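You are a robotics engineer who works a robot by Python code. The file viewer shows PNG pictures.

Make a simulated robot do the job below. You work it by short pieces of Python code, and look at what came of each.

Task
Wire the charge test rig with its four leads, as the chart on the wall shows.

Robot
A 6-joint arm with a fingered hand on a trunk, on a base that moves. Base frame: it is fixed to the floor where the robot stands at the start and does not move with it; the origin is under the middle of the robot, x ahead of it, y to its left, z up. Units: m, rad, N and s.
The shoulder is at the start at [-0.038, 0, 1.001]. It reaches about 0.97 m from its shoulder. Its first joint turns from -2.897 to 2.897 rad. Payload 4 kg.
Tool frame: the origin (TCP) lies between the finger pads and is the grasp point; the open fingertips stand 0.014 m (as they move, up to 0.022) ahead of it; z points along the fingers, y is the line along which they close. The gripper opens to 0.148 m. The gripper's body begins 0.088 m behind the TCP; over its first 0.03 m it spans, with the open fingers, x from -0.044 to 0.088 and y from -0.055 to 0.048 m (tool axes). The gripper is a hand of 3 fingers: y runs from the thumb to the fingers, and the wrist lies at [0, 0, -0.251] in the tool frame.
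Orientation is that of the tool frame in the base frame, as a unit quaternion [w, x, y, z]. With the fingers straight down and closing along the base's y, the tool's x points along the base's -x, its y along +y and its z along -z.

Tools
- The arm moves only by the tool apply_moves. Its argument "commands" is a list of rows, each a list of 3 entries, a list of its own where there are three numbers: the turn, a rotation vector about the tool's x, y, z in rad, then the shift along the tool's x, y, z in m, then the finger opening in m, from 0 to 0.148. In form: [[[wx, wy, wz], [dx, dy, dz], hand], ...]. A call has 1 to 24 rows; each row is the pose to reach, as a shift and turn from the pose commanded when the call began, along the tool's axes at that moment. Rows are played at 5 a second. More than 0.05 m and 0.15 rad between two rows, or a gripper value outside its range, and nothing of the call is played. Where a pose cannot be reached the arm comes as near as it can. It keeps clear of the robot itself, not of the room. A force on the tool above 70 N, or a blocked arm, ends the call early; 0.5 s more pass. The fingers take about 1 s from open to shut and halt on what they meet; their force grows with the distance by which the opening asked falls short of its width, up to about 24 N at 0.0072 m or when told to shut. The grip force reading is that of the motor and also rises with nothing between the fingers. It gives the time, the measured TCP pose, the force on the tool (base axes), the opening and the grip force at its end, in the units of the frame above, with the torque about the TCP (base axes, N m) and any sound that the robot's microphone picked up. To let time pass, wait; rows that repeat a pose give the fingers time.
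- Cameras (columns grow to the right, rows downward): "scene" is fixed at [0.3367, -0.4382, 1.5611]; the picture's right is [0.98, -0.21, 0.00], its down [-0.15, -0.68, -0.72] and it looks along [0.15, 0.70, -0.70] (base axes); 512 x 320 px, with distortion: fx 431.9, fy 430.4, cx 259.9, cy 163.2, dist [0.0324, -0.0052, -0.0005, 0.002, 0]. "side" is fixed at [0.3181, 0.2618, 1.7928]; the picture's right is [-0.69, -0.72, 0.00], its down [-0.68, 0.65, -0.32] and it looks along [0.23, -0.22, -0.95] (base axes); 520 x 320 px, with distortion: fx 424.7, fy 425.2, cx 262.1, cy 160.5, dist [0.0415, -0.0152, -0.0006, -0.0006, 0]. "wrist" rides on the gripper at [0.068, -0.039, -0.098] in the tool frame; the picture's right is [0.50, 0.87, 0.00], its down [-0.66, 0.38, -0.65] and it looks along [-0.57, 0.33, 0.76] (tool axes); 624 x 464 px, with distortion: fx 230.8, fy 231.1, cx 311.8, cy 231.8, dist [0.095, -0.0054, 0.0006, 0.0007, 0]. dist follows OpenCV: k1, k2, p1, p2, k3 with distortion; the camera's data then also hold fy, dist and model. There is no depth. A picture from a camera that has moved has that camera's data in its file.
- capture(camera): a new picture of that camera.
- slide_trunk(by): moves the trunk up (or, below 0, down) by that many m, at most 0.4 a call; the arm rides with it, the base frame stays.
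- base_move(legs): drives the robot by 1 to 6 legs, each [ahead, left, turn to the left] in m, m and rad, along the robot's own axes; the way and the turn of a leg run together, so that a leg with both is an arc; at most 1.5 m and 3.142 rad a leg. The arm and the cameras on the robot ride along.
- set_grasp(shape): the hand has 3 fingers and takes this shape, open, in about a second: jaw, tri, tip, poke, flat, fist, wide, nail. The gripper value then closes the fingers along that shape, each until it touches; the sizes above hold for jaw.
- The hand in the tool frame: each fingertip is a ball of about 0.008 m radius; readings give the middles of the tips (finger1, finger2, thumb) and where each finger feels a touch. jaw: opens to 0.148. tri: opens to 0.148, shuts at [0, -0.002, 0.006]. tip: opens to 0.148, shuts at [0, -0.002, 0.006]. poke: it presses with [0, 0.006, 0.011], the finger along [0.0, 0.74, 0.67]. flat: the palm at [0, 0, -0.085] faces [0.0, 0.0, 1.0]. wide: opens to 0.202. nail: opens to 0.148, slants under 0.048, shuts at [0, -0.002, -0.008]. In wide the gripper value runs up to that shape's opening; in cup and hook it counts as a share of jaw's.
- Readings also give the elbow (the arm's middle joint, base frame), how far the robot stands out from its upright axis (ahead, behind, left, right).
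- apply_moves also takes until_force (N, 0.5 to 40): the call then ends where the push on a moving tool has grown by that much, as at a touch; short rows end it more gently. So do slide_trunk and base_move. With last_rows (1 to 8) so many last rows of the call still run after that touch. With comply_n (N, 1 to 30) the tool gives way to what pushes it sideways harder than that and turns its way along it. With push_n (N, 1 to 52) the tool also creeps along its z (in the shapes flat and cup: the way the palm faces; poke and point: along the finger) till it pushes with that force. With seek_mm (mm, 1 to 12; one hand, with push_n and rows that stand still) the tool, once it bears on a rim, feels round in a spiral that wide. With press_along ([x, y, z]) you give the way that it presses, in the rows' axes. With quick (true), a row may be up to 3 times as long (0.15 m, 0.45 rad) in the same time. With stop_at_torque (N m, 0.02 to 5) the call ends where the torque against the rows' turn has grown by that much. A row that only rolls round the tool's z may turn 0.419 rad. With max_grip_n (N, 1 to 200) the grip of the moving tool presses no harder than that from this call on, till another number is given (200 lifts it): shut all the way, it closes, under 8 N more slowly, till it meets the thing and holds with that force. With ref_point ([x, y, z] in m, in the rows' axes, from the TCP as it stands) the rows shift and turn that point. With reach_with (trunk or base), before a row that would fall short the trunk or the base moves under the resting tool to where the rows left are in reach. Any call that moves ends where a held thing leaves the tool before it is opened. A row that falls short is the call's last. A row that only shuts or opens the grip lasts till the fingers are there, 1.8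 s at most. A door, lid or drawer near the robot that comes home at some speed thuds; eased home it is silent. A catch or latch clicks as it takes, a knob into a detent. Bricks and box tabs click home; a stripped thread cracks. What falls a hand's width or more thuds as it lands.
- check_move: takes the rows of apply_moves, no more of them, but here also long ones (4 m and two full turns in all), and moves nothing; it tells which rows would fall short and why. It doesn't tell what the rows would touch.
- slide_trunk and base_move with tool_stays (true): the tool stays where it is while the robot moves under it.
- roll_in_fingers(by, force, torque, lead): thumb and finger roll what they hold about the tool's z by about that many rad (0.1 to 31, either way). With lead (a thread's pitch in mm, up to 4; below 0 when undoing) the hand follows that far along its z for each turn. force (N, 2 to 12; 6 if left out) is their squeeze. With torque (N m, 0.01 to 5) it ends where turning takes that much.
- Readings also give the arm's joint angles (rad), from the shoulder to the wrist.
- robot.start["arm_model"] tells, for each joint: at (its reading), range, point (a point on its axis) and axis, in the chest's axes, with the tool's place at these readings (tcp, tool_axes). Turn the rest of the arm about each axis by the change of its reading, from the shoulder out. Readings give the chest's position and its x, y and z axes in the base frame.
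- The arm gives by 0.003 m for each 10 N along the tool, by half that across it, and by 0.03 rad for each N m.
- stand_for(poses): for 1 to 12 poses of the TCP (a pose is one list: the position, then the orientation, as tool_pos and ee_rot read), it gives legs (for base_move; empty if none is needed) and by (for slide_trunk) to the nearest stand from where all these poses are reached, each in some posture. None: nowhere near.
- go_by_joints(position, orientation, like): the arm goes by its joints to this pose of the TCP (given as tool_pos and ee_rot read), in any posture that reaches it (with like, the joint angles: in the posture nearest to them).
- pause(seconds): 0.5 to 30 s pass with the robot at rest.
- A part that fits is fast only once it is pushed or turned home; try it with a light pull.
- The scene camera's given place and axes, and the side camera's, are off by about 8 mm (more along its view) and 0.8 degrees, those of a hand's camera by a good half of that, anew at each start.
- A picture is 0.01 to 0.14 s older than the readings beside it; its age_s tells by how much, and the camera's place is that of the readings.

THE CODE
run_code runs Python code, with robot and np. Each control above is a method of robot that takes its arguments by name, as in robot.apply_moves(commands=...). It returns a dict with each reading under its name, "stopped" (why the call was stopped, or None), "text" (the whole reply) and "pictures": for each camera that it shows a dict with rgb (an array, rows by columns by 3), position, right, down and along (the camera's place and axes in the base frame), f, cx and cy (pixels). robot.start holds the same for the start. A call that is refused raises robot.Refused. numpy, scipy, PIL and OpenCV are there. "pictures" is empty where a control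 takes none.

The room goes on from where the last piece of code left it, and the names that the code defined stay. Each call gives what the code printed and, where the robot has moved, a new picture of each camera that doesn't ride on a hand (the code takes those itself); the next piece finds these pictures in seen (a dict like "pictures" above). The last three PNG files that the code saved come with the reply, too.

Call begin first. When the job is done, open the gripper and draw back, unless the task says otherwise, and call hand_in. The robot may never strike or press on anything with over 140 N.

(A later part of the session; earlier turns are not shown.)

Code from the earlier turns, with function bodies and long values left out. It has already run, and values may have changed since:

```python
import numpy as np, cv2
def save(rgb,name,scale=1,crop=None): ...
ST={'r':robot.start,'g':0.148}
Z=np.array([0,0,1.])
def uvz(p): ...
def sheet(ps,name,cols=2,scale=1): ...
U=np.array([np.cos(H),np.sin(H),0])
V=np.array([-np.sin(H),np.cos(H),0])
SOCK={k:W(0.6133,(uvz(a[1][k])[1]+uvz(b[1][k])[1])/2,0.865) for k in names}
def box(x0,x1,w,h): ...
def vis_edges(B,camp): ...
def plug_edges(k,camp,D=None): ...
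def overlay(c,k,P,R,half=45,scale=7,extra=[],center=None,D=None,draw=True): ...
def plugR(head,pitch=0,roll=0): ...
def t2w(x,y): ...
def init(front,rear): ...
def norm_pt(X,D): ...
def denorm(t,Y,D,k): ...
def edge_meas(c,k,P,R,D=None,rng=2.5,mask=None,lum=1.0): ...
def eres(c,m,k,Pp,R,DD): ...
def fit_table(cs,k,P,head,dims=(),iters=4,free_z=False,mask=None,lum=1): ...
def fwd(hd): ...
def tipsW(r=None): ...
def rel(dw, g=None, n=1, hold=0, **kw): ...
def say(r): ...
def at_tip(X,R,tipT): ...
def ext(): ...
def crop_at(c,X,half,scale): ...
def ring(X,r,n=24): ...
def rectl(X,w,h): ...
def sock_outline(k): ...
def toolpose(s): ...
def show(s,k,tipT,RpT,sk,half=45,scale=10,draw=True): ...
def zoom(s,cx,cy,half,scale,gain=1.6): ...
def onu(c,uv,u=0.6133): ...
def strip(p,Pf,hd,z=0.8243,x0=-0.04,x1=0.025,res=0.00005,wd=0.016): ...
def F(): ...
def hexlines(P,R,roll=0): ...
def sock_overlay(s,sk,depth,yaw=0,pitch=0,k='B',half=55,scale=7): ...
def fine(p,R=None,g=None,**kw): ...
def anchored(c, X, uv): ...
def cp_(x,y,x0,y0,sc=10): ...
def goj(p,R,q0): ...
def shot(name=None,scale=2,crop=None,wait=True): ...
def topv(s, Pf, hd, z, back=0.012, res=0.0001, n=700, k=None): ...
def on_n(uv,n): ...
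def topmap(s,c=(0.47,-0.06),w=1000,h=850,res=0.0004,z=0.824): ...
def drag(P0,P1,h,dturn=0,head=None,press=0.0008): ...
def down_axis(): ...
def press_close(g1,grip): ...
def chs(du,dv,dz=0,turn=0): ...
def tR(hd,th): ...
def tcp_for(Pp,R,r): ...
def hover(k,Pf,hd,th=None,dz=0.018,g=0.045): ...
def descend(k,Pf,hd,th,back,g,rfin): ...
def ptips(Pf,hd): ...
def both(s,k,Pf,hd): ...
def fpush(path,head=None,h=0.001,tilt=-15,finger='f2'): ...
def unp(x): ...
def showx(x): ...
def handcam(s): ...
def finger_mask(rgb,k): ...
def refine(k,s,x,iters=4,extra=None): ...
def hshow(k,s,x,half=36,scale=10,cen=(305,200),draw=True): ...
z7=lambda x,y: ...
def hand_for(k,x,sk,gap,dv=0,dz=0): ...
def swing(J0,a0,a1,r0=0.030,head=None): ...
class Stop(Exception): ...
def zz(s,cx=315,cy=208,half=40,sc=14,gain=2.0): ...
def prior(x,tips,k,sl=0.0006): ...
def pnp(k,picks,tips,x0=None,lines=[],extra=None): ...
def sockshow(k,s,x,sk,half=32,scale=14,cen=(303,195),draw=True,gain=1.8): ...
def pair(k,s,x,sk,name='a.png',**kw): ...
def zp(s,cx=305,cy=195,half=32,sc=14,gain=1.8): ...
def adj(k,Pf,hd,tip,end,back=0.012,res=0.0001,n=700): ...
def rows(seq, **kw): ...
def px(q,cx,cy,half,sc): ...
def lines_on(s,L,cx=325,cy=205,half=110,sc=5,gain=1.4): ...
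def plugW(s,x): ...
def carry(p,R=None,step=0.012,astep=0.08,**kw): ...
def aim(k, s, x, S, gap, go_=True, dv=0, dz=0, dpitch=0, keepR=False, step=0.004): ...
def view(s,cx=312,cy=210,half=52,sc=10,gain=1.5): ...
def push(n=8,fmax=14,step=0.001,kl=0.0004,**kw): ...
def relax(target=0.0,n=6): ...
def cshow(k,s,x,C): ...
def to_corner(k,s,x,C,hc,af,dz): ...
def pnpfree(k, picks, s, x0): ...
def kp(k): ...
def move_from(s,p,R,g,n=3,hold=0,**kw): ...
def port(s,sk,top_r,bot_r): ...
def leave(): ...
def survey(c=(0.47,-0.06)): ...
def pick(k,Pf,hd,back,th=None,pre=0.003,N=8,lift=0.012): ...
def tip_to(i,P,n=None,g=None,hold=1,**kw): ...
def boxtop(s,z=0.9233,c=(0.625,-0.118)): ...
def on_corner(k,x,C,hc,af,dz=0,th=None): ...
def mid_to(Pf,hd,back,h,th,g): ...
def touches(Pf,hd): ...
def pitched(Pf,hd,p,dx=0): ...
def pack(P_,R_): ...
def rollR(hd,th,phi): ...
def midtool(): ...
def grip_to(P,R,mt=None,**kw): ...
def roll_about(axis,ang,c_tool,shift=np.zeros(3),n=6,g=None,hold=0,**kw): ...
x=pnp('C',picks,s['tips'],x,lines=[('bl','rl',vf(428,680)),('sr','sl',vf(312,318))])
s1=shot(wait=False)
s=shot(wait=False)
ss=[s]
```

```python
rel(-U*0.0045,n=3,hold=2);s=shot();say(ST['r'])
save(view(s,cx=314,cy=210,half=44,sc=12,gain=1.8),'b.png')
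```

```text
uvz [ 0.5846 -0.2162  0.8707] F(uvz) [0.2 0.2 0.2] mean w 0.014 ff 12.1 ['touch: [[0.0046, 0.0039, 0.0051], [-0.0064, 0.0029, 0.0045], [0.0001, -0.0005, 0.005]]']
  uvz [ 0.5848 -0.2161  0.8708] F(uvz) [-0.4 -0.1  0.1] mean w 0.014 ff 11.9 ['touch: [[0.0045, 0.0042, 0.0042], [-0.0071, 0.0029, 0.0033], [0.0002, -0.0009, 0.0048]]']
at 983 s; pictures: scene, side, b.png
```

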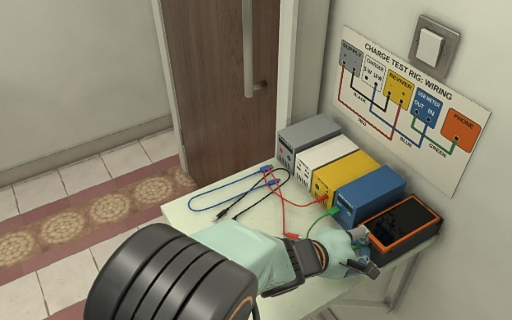

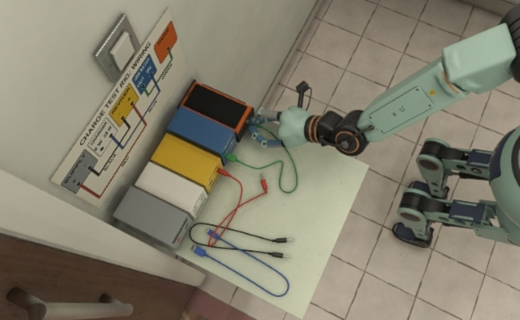

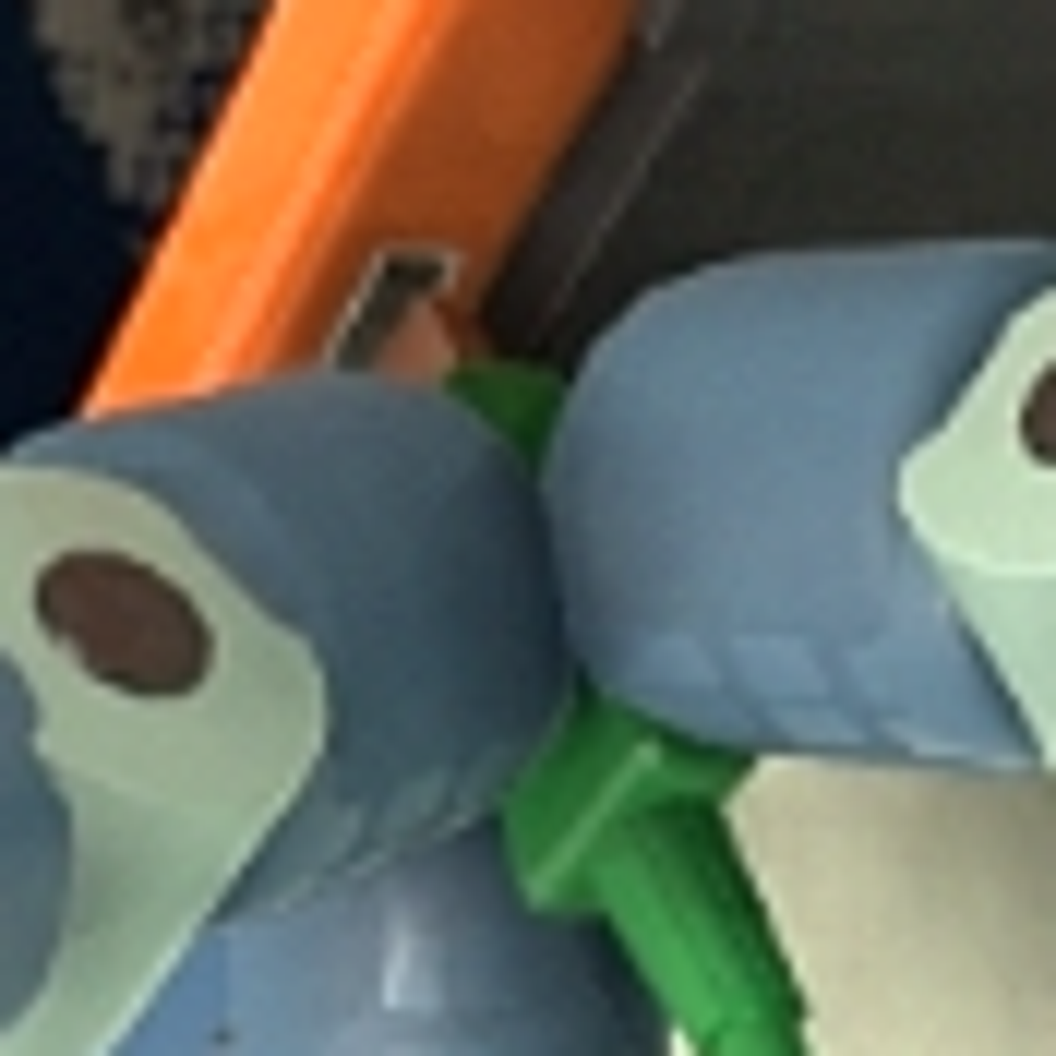

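```python
vf=view.f
picks={'sr':vf(425,298),'br':vf(452,368),'brb':vf(560,370),'rl':vf(535,902),'rr':vf(652,745),'rrb':vf(755,755),'end':vf(760,1045)}
x=pnp('C',picks,s['tips'],x,lines=[('bl','rl',vf(503,820)),('sr','sl',vf(378,365))])
c=toolpose(s)[0];Pw,Rw=plugW(s,x);tip=Pw+Rw[:,0]*0.006;print('tip',uvz(tip))
for u_ in (0.6133,0.6123,0.6113): print(u_,uvz((onu(c,vf(385,247),u_)+onu(c,vf(458,253),u_))/2+V*0.0049))
save(hshow('C',s,x,half=46,scale=10,cen=(314,211)),'a.png')
```

```text
plug in hand: front face fwd/left/up mm [15.4 -0.  -9.6] yaw,pitch,roll deg [ -1.  -18.5  -4.2]
  res [-0.1 -1.  -0.2 -0.7 -0.9  0.8  0.8  0.5  0.3  1.2  1.   0.2 -1.  -1.8
 -0.6  0.7 -0.3 -0.2 -0.8 -0.2]
  sd [0.4 0.5 0.7 0.8 0.8 1.9]
tip [ 0.6076 -0.2158  0.866 ]
0.6133 [ 0.6133 -0.2127  0.8634]
0.6123 [ 0.6123 -0.2136  0.8643]
0.6113 [ 0.6113 -0.2144  0.8653]
at 983 s; pictures: a.png
```

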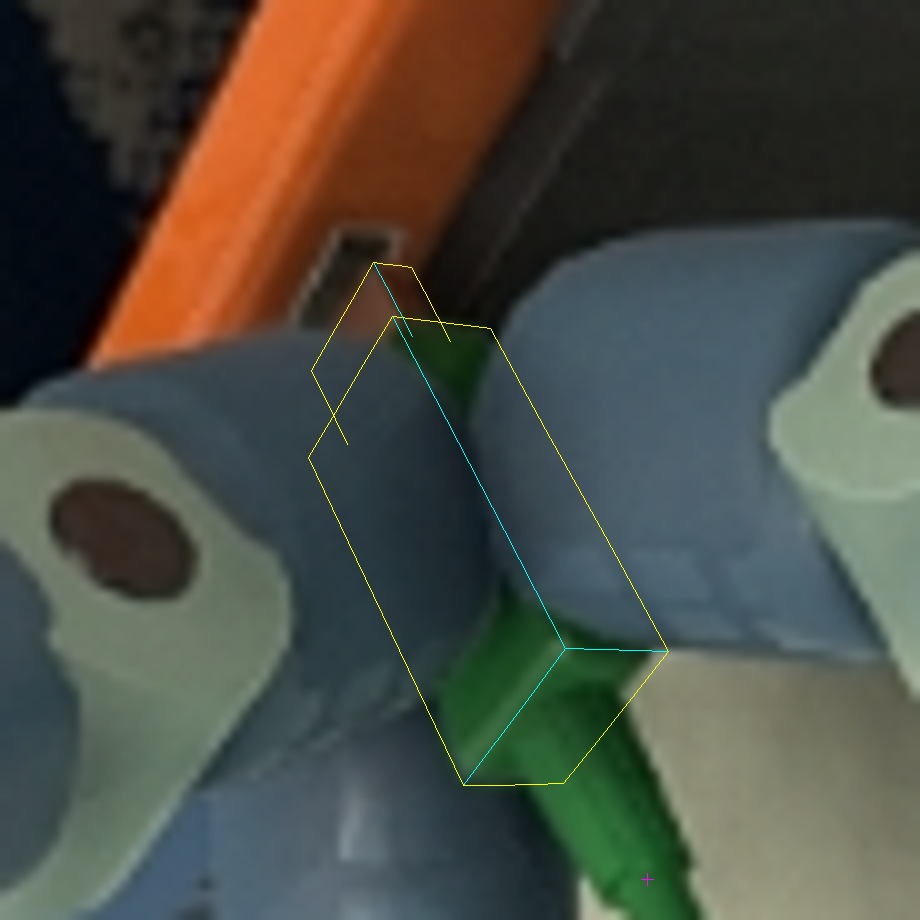

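```python
def port2(s,sk,top_r,bot_r,u_):
    c=toolpose(s)[0];a,b=onu(c,top_r,u_),onu(c,bot_r,u_);O=np.array(sock_outline(sk));hw=np.ptp(O@V)/2
    S=(a+b)/2+V*hw;print('  port',uvz(S),'h',round((a-b)[2]*1000,1));return S
S=port2(s,'PH',vf(385,247),vf(458,253),0.6113)
aim('C',s,x,S,0.002,dz=0.0005,dpitch=np.radians(1),step=0.002)
s=shot();say(ST['r']);SOCK['PH']=S
pair('C',s,x,'PH',name='b.png',half=24,scale=16,cen=(310,195),gain=1.8)
```

```text
port [ 0.6113 -0.2144  0.8653] h 4.3
  aim: shift mm [ 1.3  2.2 -2.1] turn deg [ 4.7  2.2 -1.2] hand tilt 64.7 TCP [ 0.5855 -0.215   0.8695]
  uvz [ 0.5861 -0.214   0.871 ] F(uvz) [0.4 0.4 0.5]  w 0.0137 ff 12.3 ['touch: [[0.0047, 0.004, 0.0039], [-0.0072, 0.0034, 0.0037], [-0.0002, -0.0001, 0.0052]]']
  uvz [ 0.5861 -0.2141  0.8712] F(uvz) [-0.5  0.5 -0. ] mean w 0.0137 ff 11.7 ['touch: [[0.0047, 0.0042, 0.0038], [-0.0075, 0.003, 0.0033], [-0.0003, -0.0016, 0.0047]]']
  tip rel socket mm [-1.7 -0.5  1.6] yaw,-pitch,roll [ 0.  -0.9  0.2]
  tip rel socket mm [-1.7 -0.5  1.6] yaw,-pitch,roll [ 0.  -0.9  0.2]
at 984 s; pictures: scene, side, b.png
```

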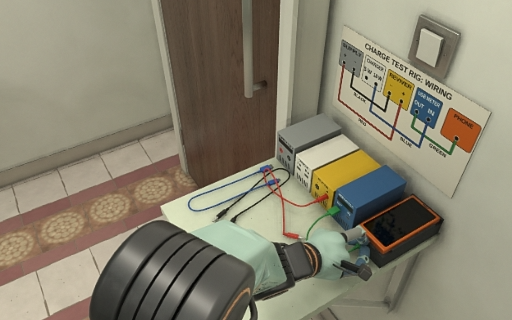

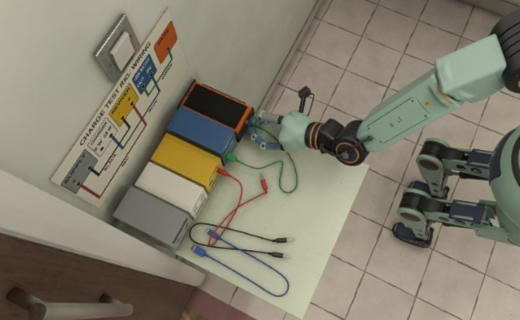

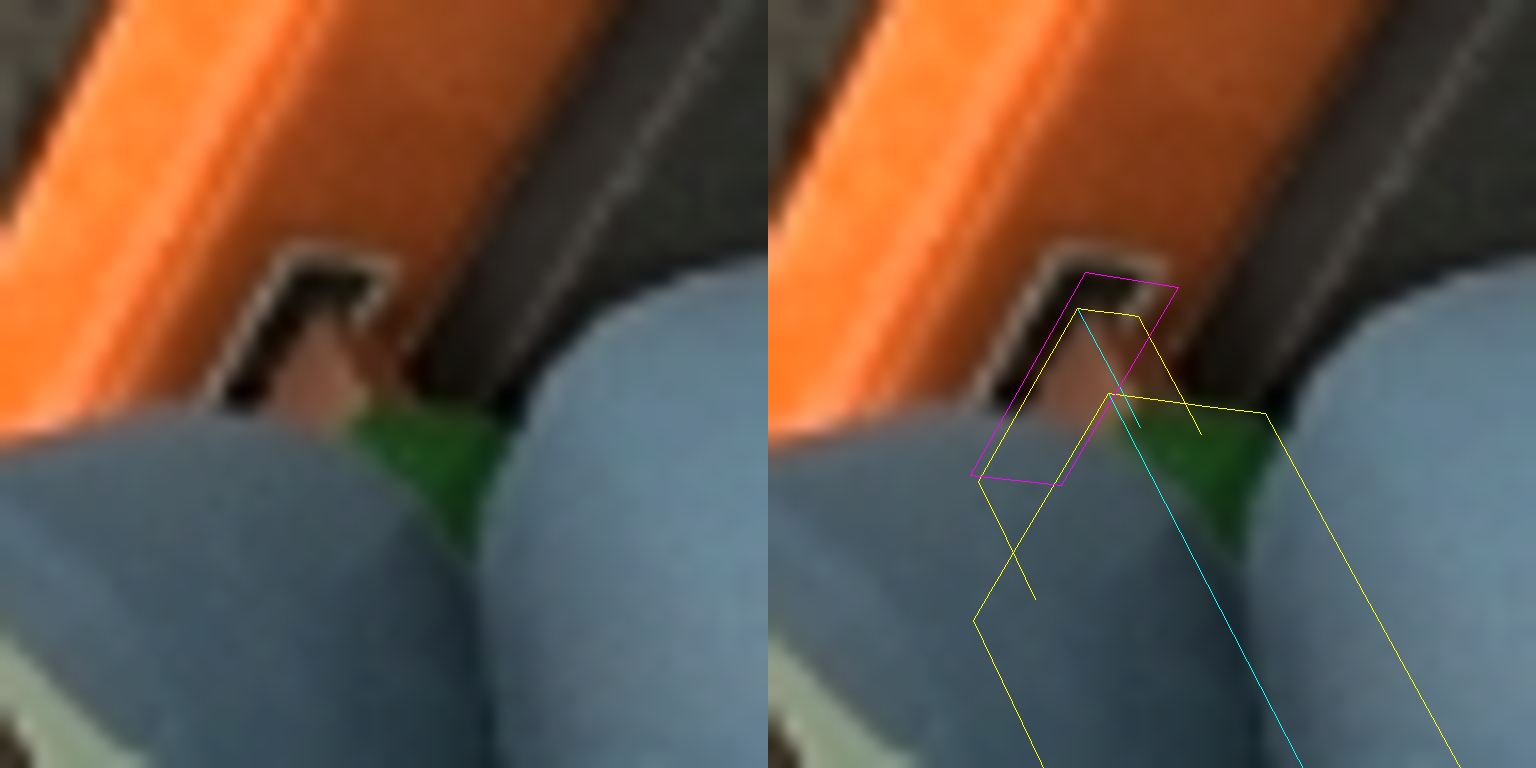

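```python
ss=[]
rel(Z*0.0006+U*0.0008,hold=3);ss.append(shot(wait=False))
for i in range(3):
    rel(U*0.0008,hold=3);ss.append(shot(wait=False))
    if F()[0]<-0.9: break
sheet([view(q,cx=310,cy=195,half=20,sc=16,gain=1.8) for q in ss],'a.png',cols=2)
```

```text
uvz [ 0.5866 -0.2146  0.8709] F(uvz) [-1.1 -0.2 -0.2] mean w 0.0146 ff 12.3 ['touch: [[0.0054, 0.0038, 0.0042], [-0.0067, 0.0033, 0.0029], [0.0, -0.0005, 0.0054]]']
  uvz [ 0.5868 -0.2144  0.8709] F(uvz) [-1.8  0.3 -0.4] mean w 0.0141 ff 12.2 ['touch: [[0.0054, 0.0044, 0.0034], [-0.0075, 0.0046, 0.0028], [0.0009, 0.0004, 0.0046]]']
at 987 s; pictures: scene, side, a.png
```

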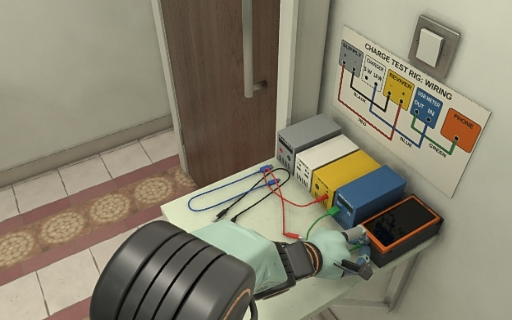

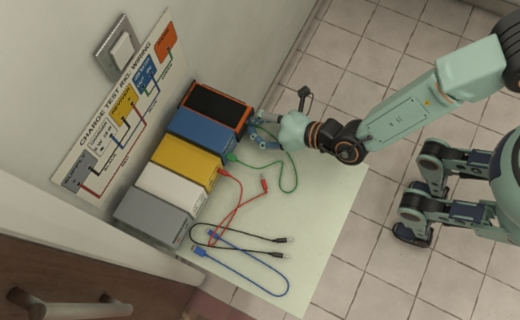

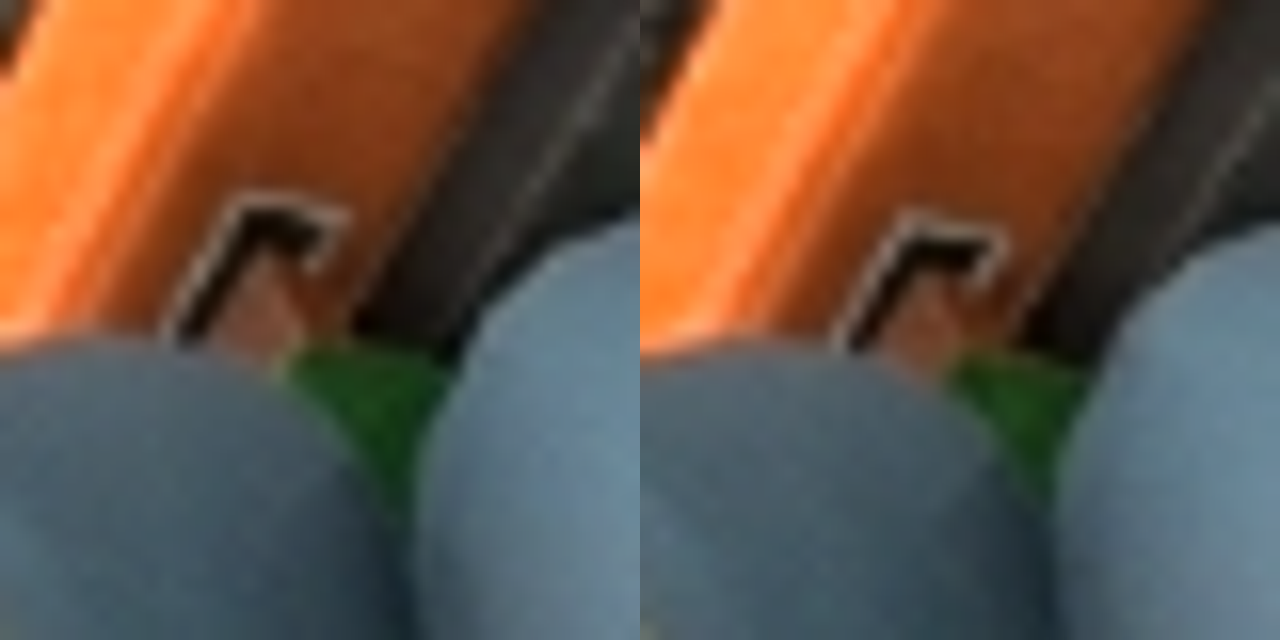

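```python
rel(-U*0.0036,n=2,hold=1);rel(Z*0.0015-V*0.0011,hold=2);ss=[shot(wait=False)]
rel(U*0.0015,hold=3);ss.append(shot(wait=False))
for i in range(4):
    rel(U*0.0008,hold=3);ss.append(shot(wait=False))
    if F()[0]<-0.9: break
sheet([view(q,cx=310,cy=195,half=20,sc=14,gain=1.8) for q in ss],'b.png',cols=3)
```

```text
uvz [ 0.5853 -0.2153  0.8706] F(uvz) [ 0.2 -0.7  0.7]  w 0.0142 ff 12.3 ['touch: [[0.0061, 0.0038, 0.0046], [-0.0059, 0.0033, 0.0031], [0.0, -0.0012, 0.004]]']
  uvz [ 0.5844 -0.2151  0.8722] F(uvz) [ 0.1  0.2 -0.1] mean w 0.0141 ff 12.1 ['touch: [[0.0054, 0.0031, 0.0044], [-0.0071, 0.003, 0.003], [0.0003, -0.0006, 0.0047]]']
  uvz [ 0.5858 -0.2153  0.8722] F(uvz) [-0.2  0.1 -0.4] mean w 0.0141 ff 12.2 ['touch: [[0.0046, 0.0043, 0.0042], [-0.0062, 0.0032, 0.0043], [0.0002, -0.0013, 0.0041]]']
  uvz [ 0.5871 -0.2158  0.8709] F(uvz) [ 0.1 -0.   0. ] mean w 0.0141 ff 12.2 ['touch: [[0.0044, 0.0044, 0.0042], [-0.0075, 0.0031, 0.0043], [0.0, 0.0002, 0.0039]]']
  uvz [ 0.5871 -0.215   0.8723] F(uvz) [-0.   0.2 -0.2] mean w 0.0147 ff 12.1 ['touch: [[0.0049, 0.0036, 0.0046], [-0.0075, 0.0033, 0.0045], [0.0005, -0.0002, 0.0041]]']
  uvz [ 0.5874 -0.2155  0.8722] F(uvz) [-1.4 -0.  -0.5] mean w 0.0132 ff 11.9 ['touch: [[0.0048, 0.0043, 0.0042], [-0.0074, 0.0034, 0.004], [0.0002, -0.0001, 0.004]]']
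at 993 s; pictures: scene, side, b.png
```

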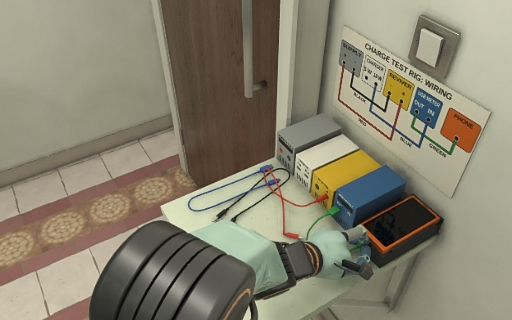

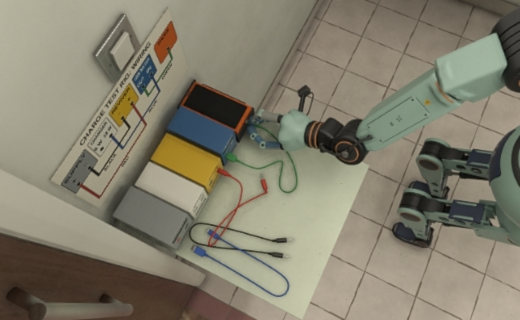

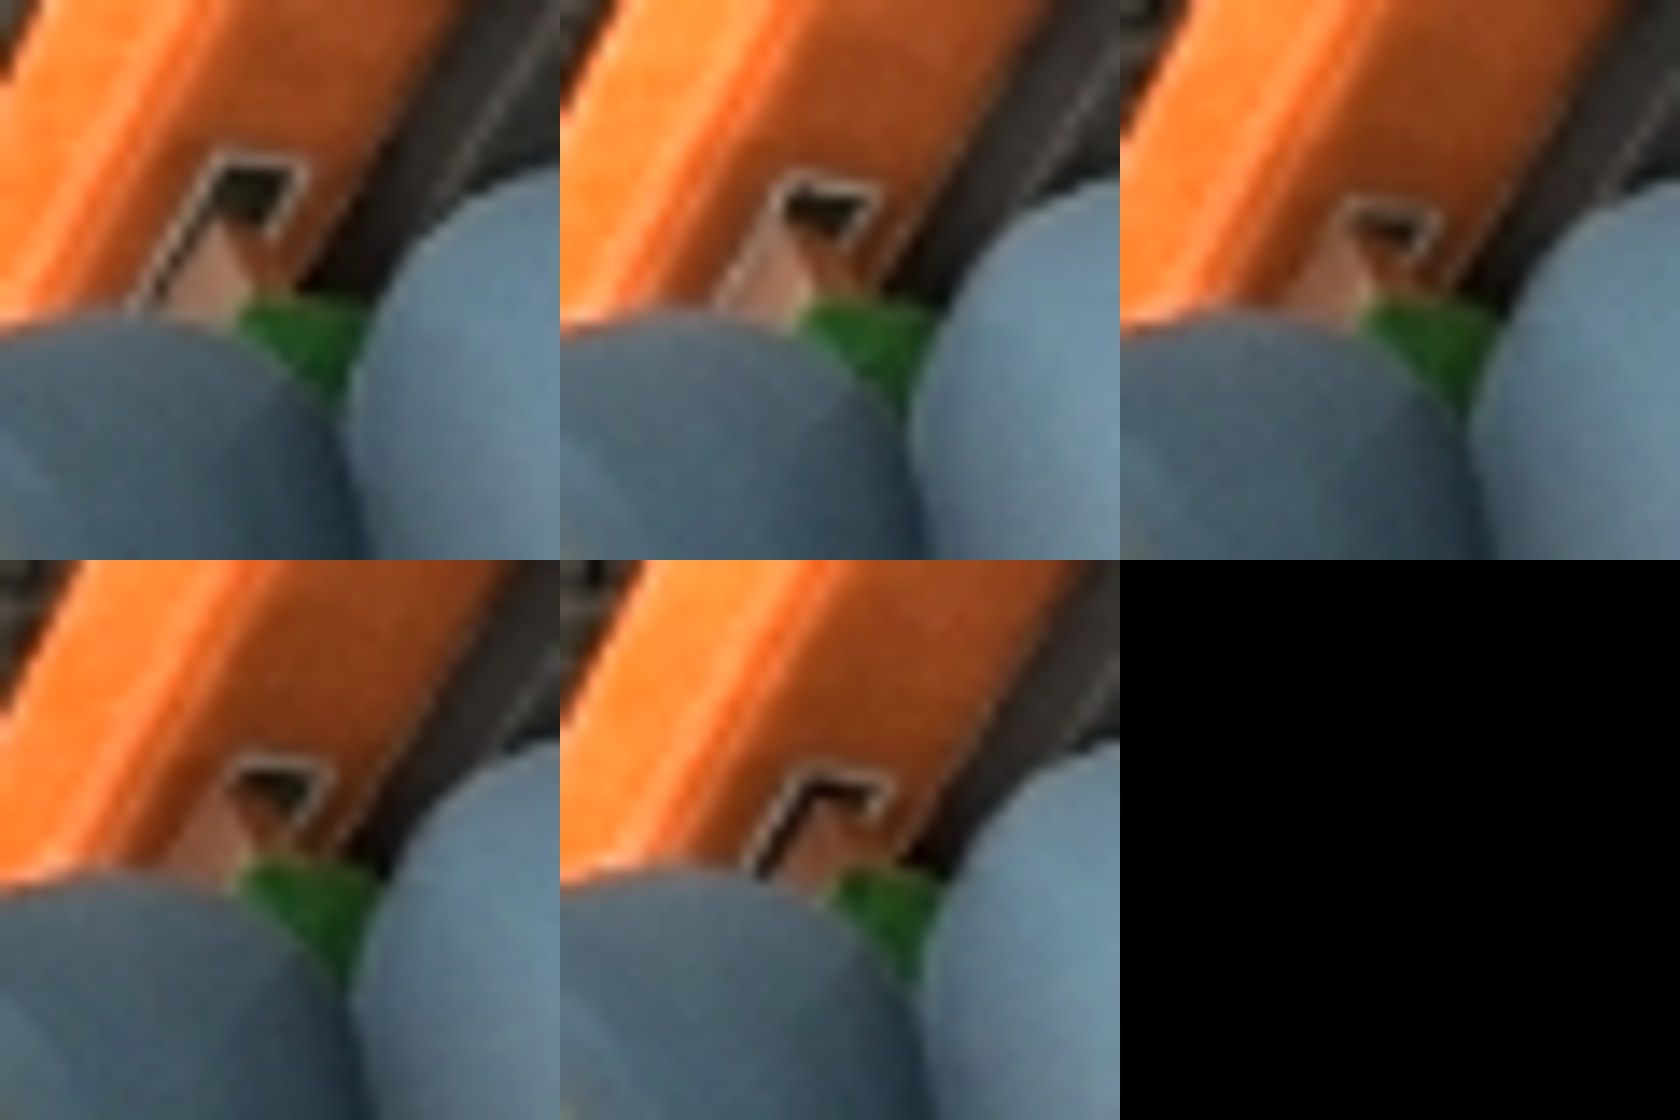

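```python
rel(-Z*0.0013+V*0.0003,hold=3);ss=[shot(wait=False)]
for i in range(3):
    r=push(1,fmax=8);ss.append(shot(wait=False))
    if F()[0]<-6 or 'heard' in r['text']: break
sheet([view(q,cx=314,cy=208,half=40,sc=8,gain=1.7) for q in ss],'a.png',cols=2)
```

```text
uvz [ 0.5876 -0.2149  0.87  ] F(uvz) [-2.   0.1 -0.4] mean w 0.0131 ff 12.0 ['touch: [[0.0044, 0.0048, 0.0039], [-0.0068, 0.0041, 0.0039], [-0.0002, -0.0003, 0.0055]]']
  uvz [ 0.588  -0.2146  0.87  ] F(uvz) [-3.  -0.7 -0.4] mean w 0.0131 ff 11.7 ['touch: [[0.0048, 0.0036, 0.0039], [-0.0064, 0.0043, 0.0035], [0.0002, -0.001, 0.005]]']
  uvz [ 0.5882 -0.2145  0.8709] F(uvz) [-4.3  0.1 -0.1] mean w 0.0139 ff 11.9 ['touch: [[0.0052, 0.0037, 0.0039], [-0.0063, 0.0032, 0.0026], [0.0002, 0.0012, 0.0037]]']
  uvz [ 0.5886 -0.2144  0.8705] F(uvz) [-5.5 -0.   0. ] mean w 0.0139 ff 12.2 ['touch: [[0.0051, 0.0046, 0.004], [-0.0065, 0.0038, 0.0031], [-0.0013, -0.0004, 0.0042]]']
at 997 s; pictures: scene, side, a.png
```

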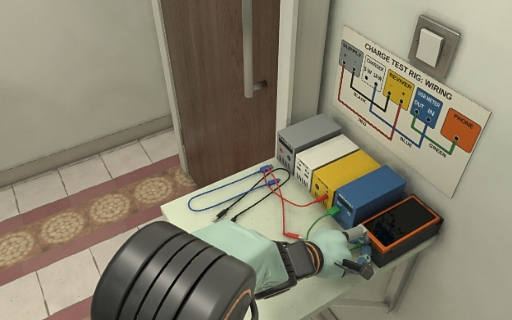

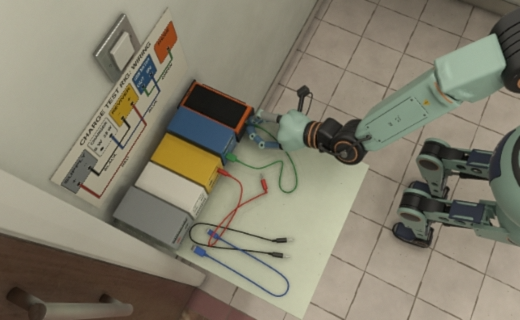

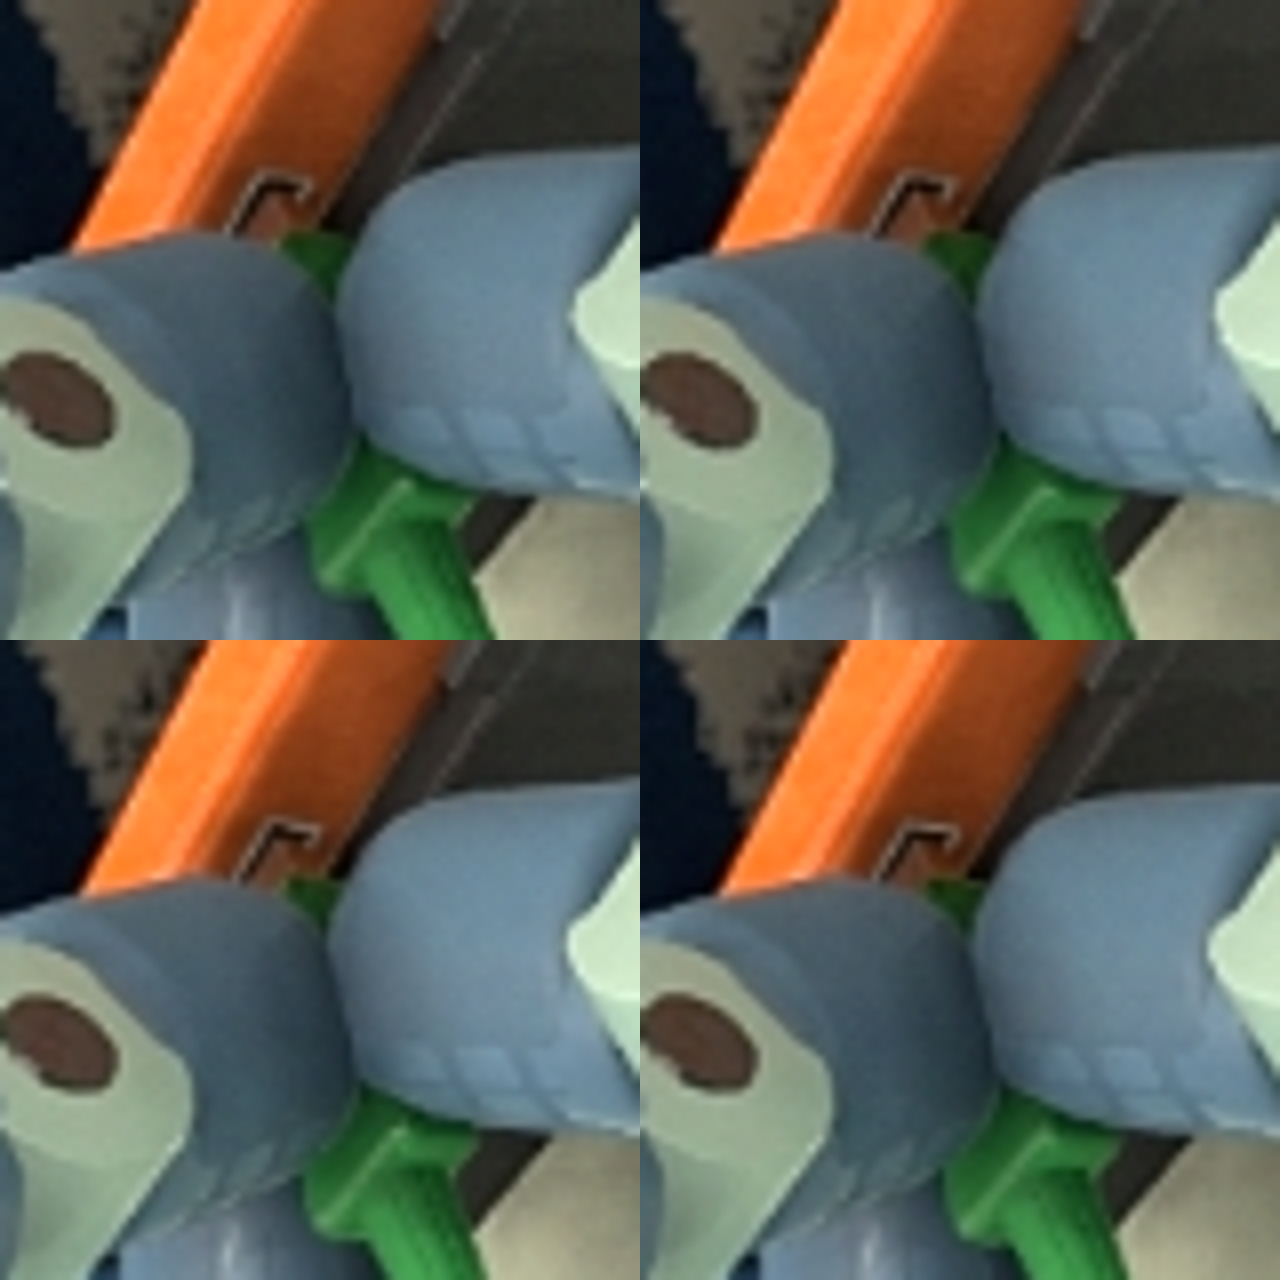

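```python
s=ss[-1]
sheet([view(s,cx=314,cy=212,half=44,sc=10,gain=1.8),hshow('C',s,x,half=44,scale=10,cen=(314,212))],'b.png')
```

```text
at 997 s; pictures: b.png
```

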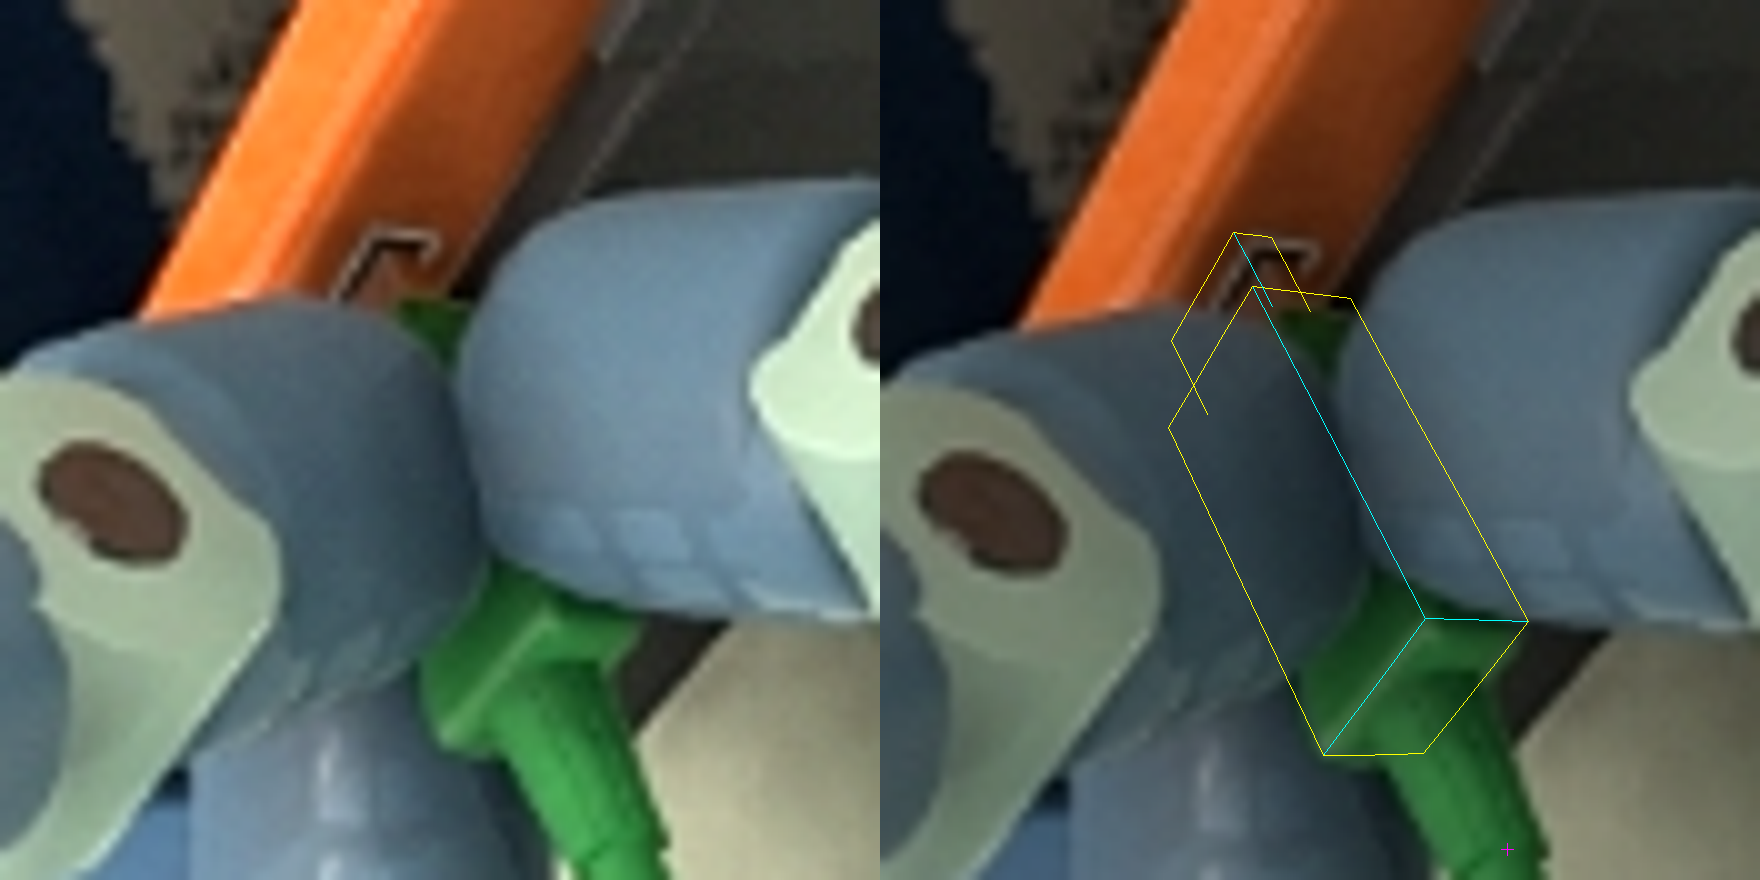

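```python
rel(-Z*0.001,hold=3);ss=[shot(wait=False)]
for i in range(5):
    r=push(1,fmax=12);ss.append(shot(wait=False))
    if F()[0]<-9.5 or 'heard' in r['text']: break
sheet([view(q,cx=314,cy=208,half=40,sc=7,gain=1.7) for q in ss],'a.png',cols=3)
```

```text
uvz [ 0.5892 -0.215   0.87  ] F(uvz) [-5.4 -0.1  0. ] mean w 0.0139 ff 12.1 ['touch: [[0.0053, 0.0039, 0.0037], [-0.0067, 0.0028, 0.0036], [-0.0005, 0.0004, 0.0037]]']
  uvz [ 0.5894 -0.2149  0.8701] F(uvz) [-5.4  0.  -0. ] mean w 0.0139 ff 11.8 ['touch: [[0.0045, 0.0041, 0.0041], [-0.0069, 0.0041, 0.0046], [0.0006, 0.0, 0.0041]]']
  uvz [ 0.5906 -0.2148  0.8695] F(uvz) [-6.5  0.3  0. ] mean w 0.0133 ff 12.0 ['touch: [[0.0052, 0.0052, 0.0046], [-0.0071, 0.0042, 0.0029], [0.0004, 0.0001, 0.0044]]']
  uvz [ 0.5913 -0.2148  0.8697] F(uvz) [-7.   0.1  0. ] mean w 0.0139 ff 11.7 ['touch: [[0.0045, 0.0051, 0.004], [-0.0071, 0.0037, 0.0045], [-0.0003, -0.0006, 0.0053]]']
  uvz [ 0.5917 -0.2142  0.8696] F(uvz) [-8.7 -0.   0.1] mean w 0.014 ff 12.1 ['touch: [[0.005, 0.0045, 0.0044], [-0.0067, 0.0042, 0.0035], [0.0, 0.0, 0.0047]]']
  uvz [ 0.5916 -0.2133  0.8693] F(uvz) [-9.7  0.3 -0. ] mean w 0.0143 ff 12.5 ['touch: [[0.0047, 0.005, 0.0038], [-0.0068, 0.0053, 0.0038], [0.0001, -0.0003, 0.0051]]']
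at 1003 s; pictures: scene, side, a.png
```

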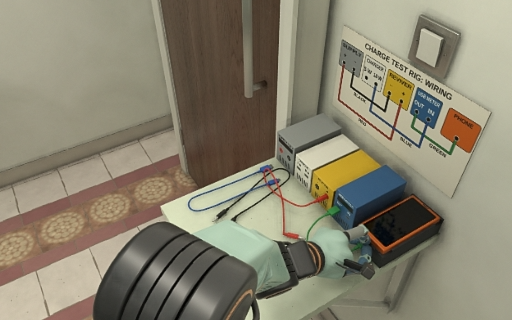

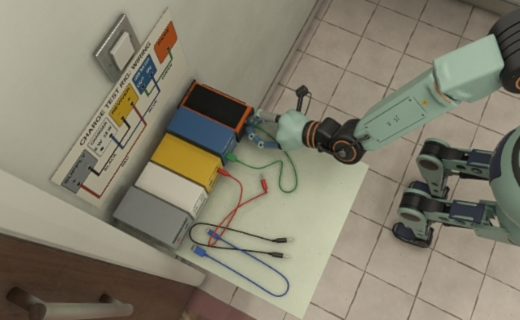

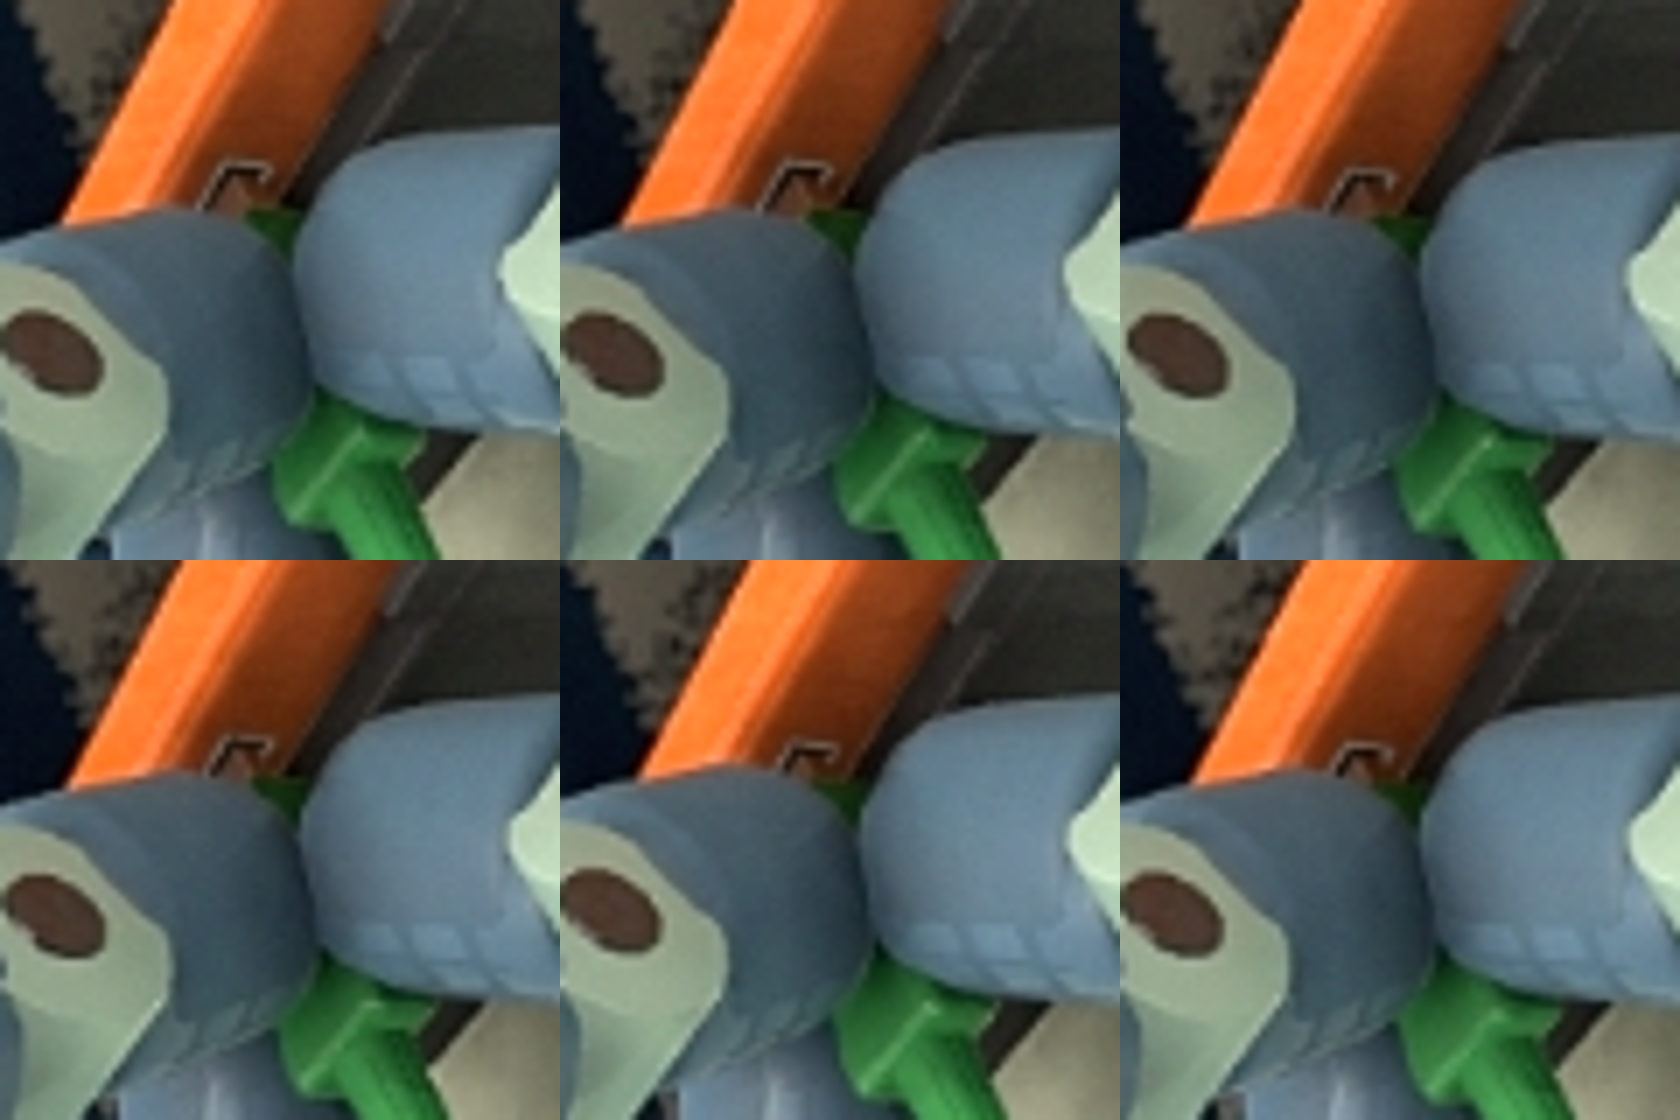

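```python
ss=[]
for i in range(5):
    r=push(1,fmax=16,max_grip_n=15);ss.append(shot(wait=False))
    if F()[0]<-13.5 or 'heard' in r['text']: break
sheet([view(q,cx=314,cy=208,half=40,sc=7,gain=1.7) for q in ss],'b.png',cols=3)
```

```text
uvz [ 0.594  -0.2141  0.8703] F(uvz) [-9.9  0.4  0.1] mean w 0.0138 ff 14.7 ['touch: [[0.0046, 0.0051, 0.0033], [-0.0073, 0.0046, 0.0032], [-0.0006, 0.001, 0.0046]]']
  uvz [ 0.5944 -0.2144  0.8698] F(uvz) [-11.3   0.9   0.6] mean w 0.0138 ff 14.8 ['touch: [[0.0055, 0.0046, 0.0024], [-0.0068, 0.0043, 0.003], [-0.0006, 0.0015, 0.0052]]']
  uvz [ 0.5939 -0.2144  0.8695] F(uvz) [-12.4   0.3   0.2] mean w 0.0148 ff 14.8 ['touch: [[0.005, 0.0043, 0.0034], [-0.0067, 0.0054, 0.0024], [-0.0001, 0.0012, 0.0037]]']
  uvz [ 0.5967 -0.2145  0.8703] F(uvz) [-9.6 -0.6  0.5] mean w 0.0148 ff 15.3 ['touch: [[0.0054, 0.0051, 0.0026], [-0.007, 0.005, 0.0028], [0.0, 0.0005, 0.0043]]', 'heard: snap']
at 1007 s; pictures: scene, side, b.png
```

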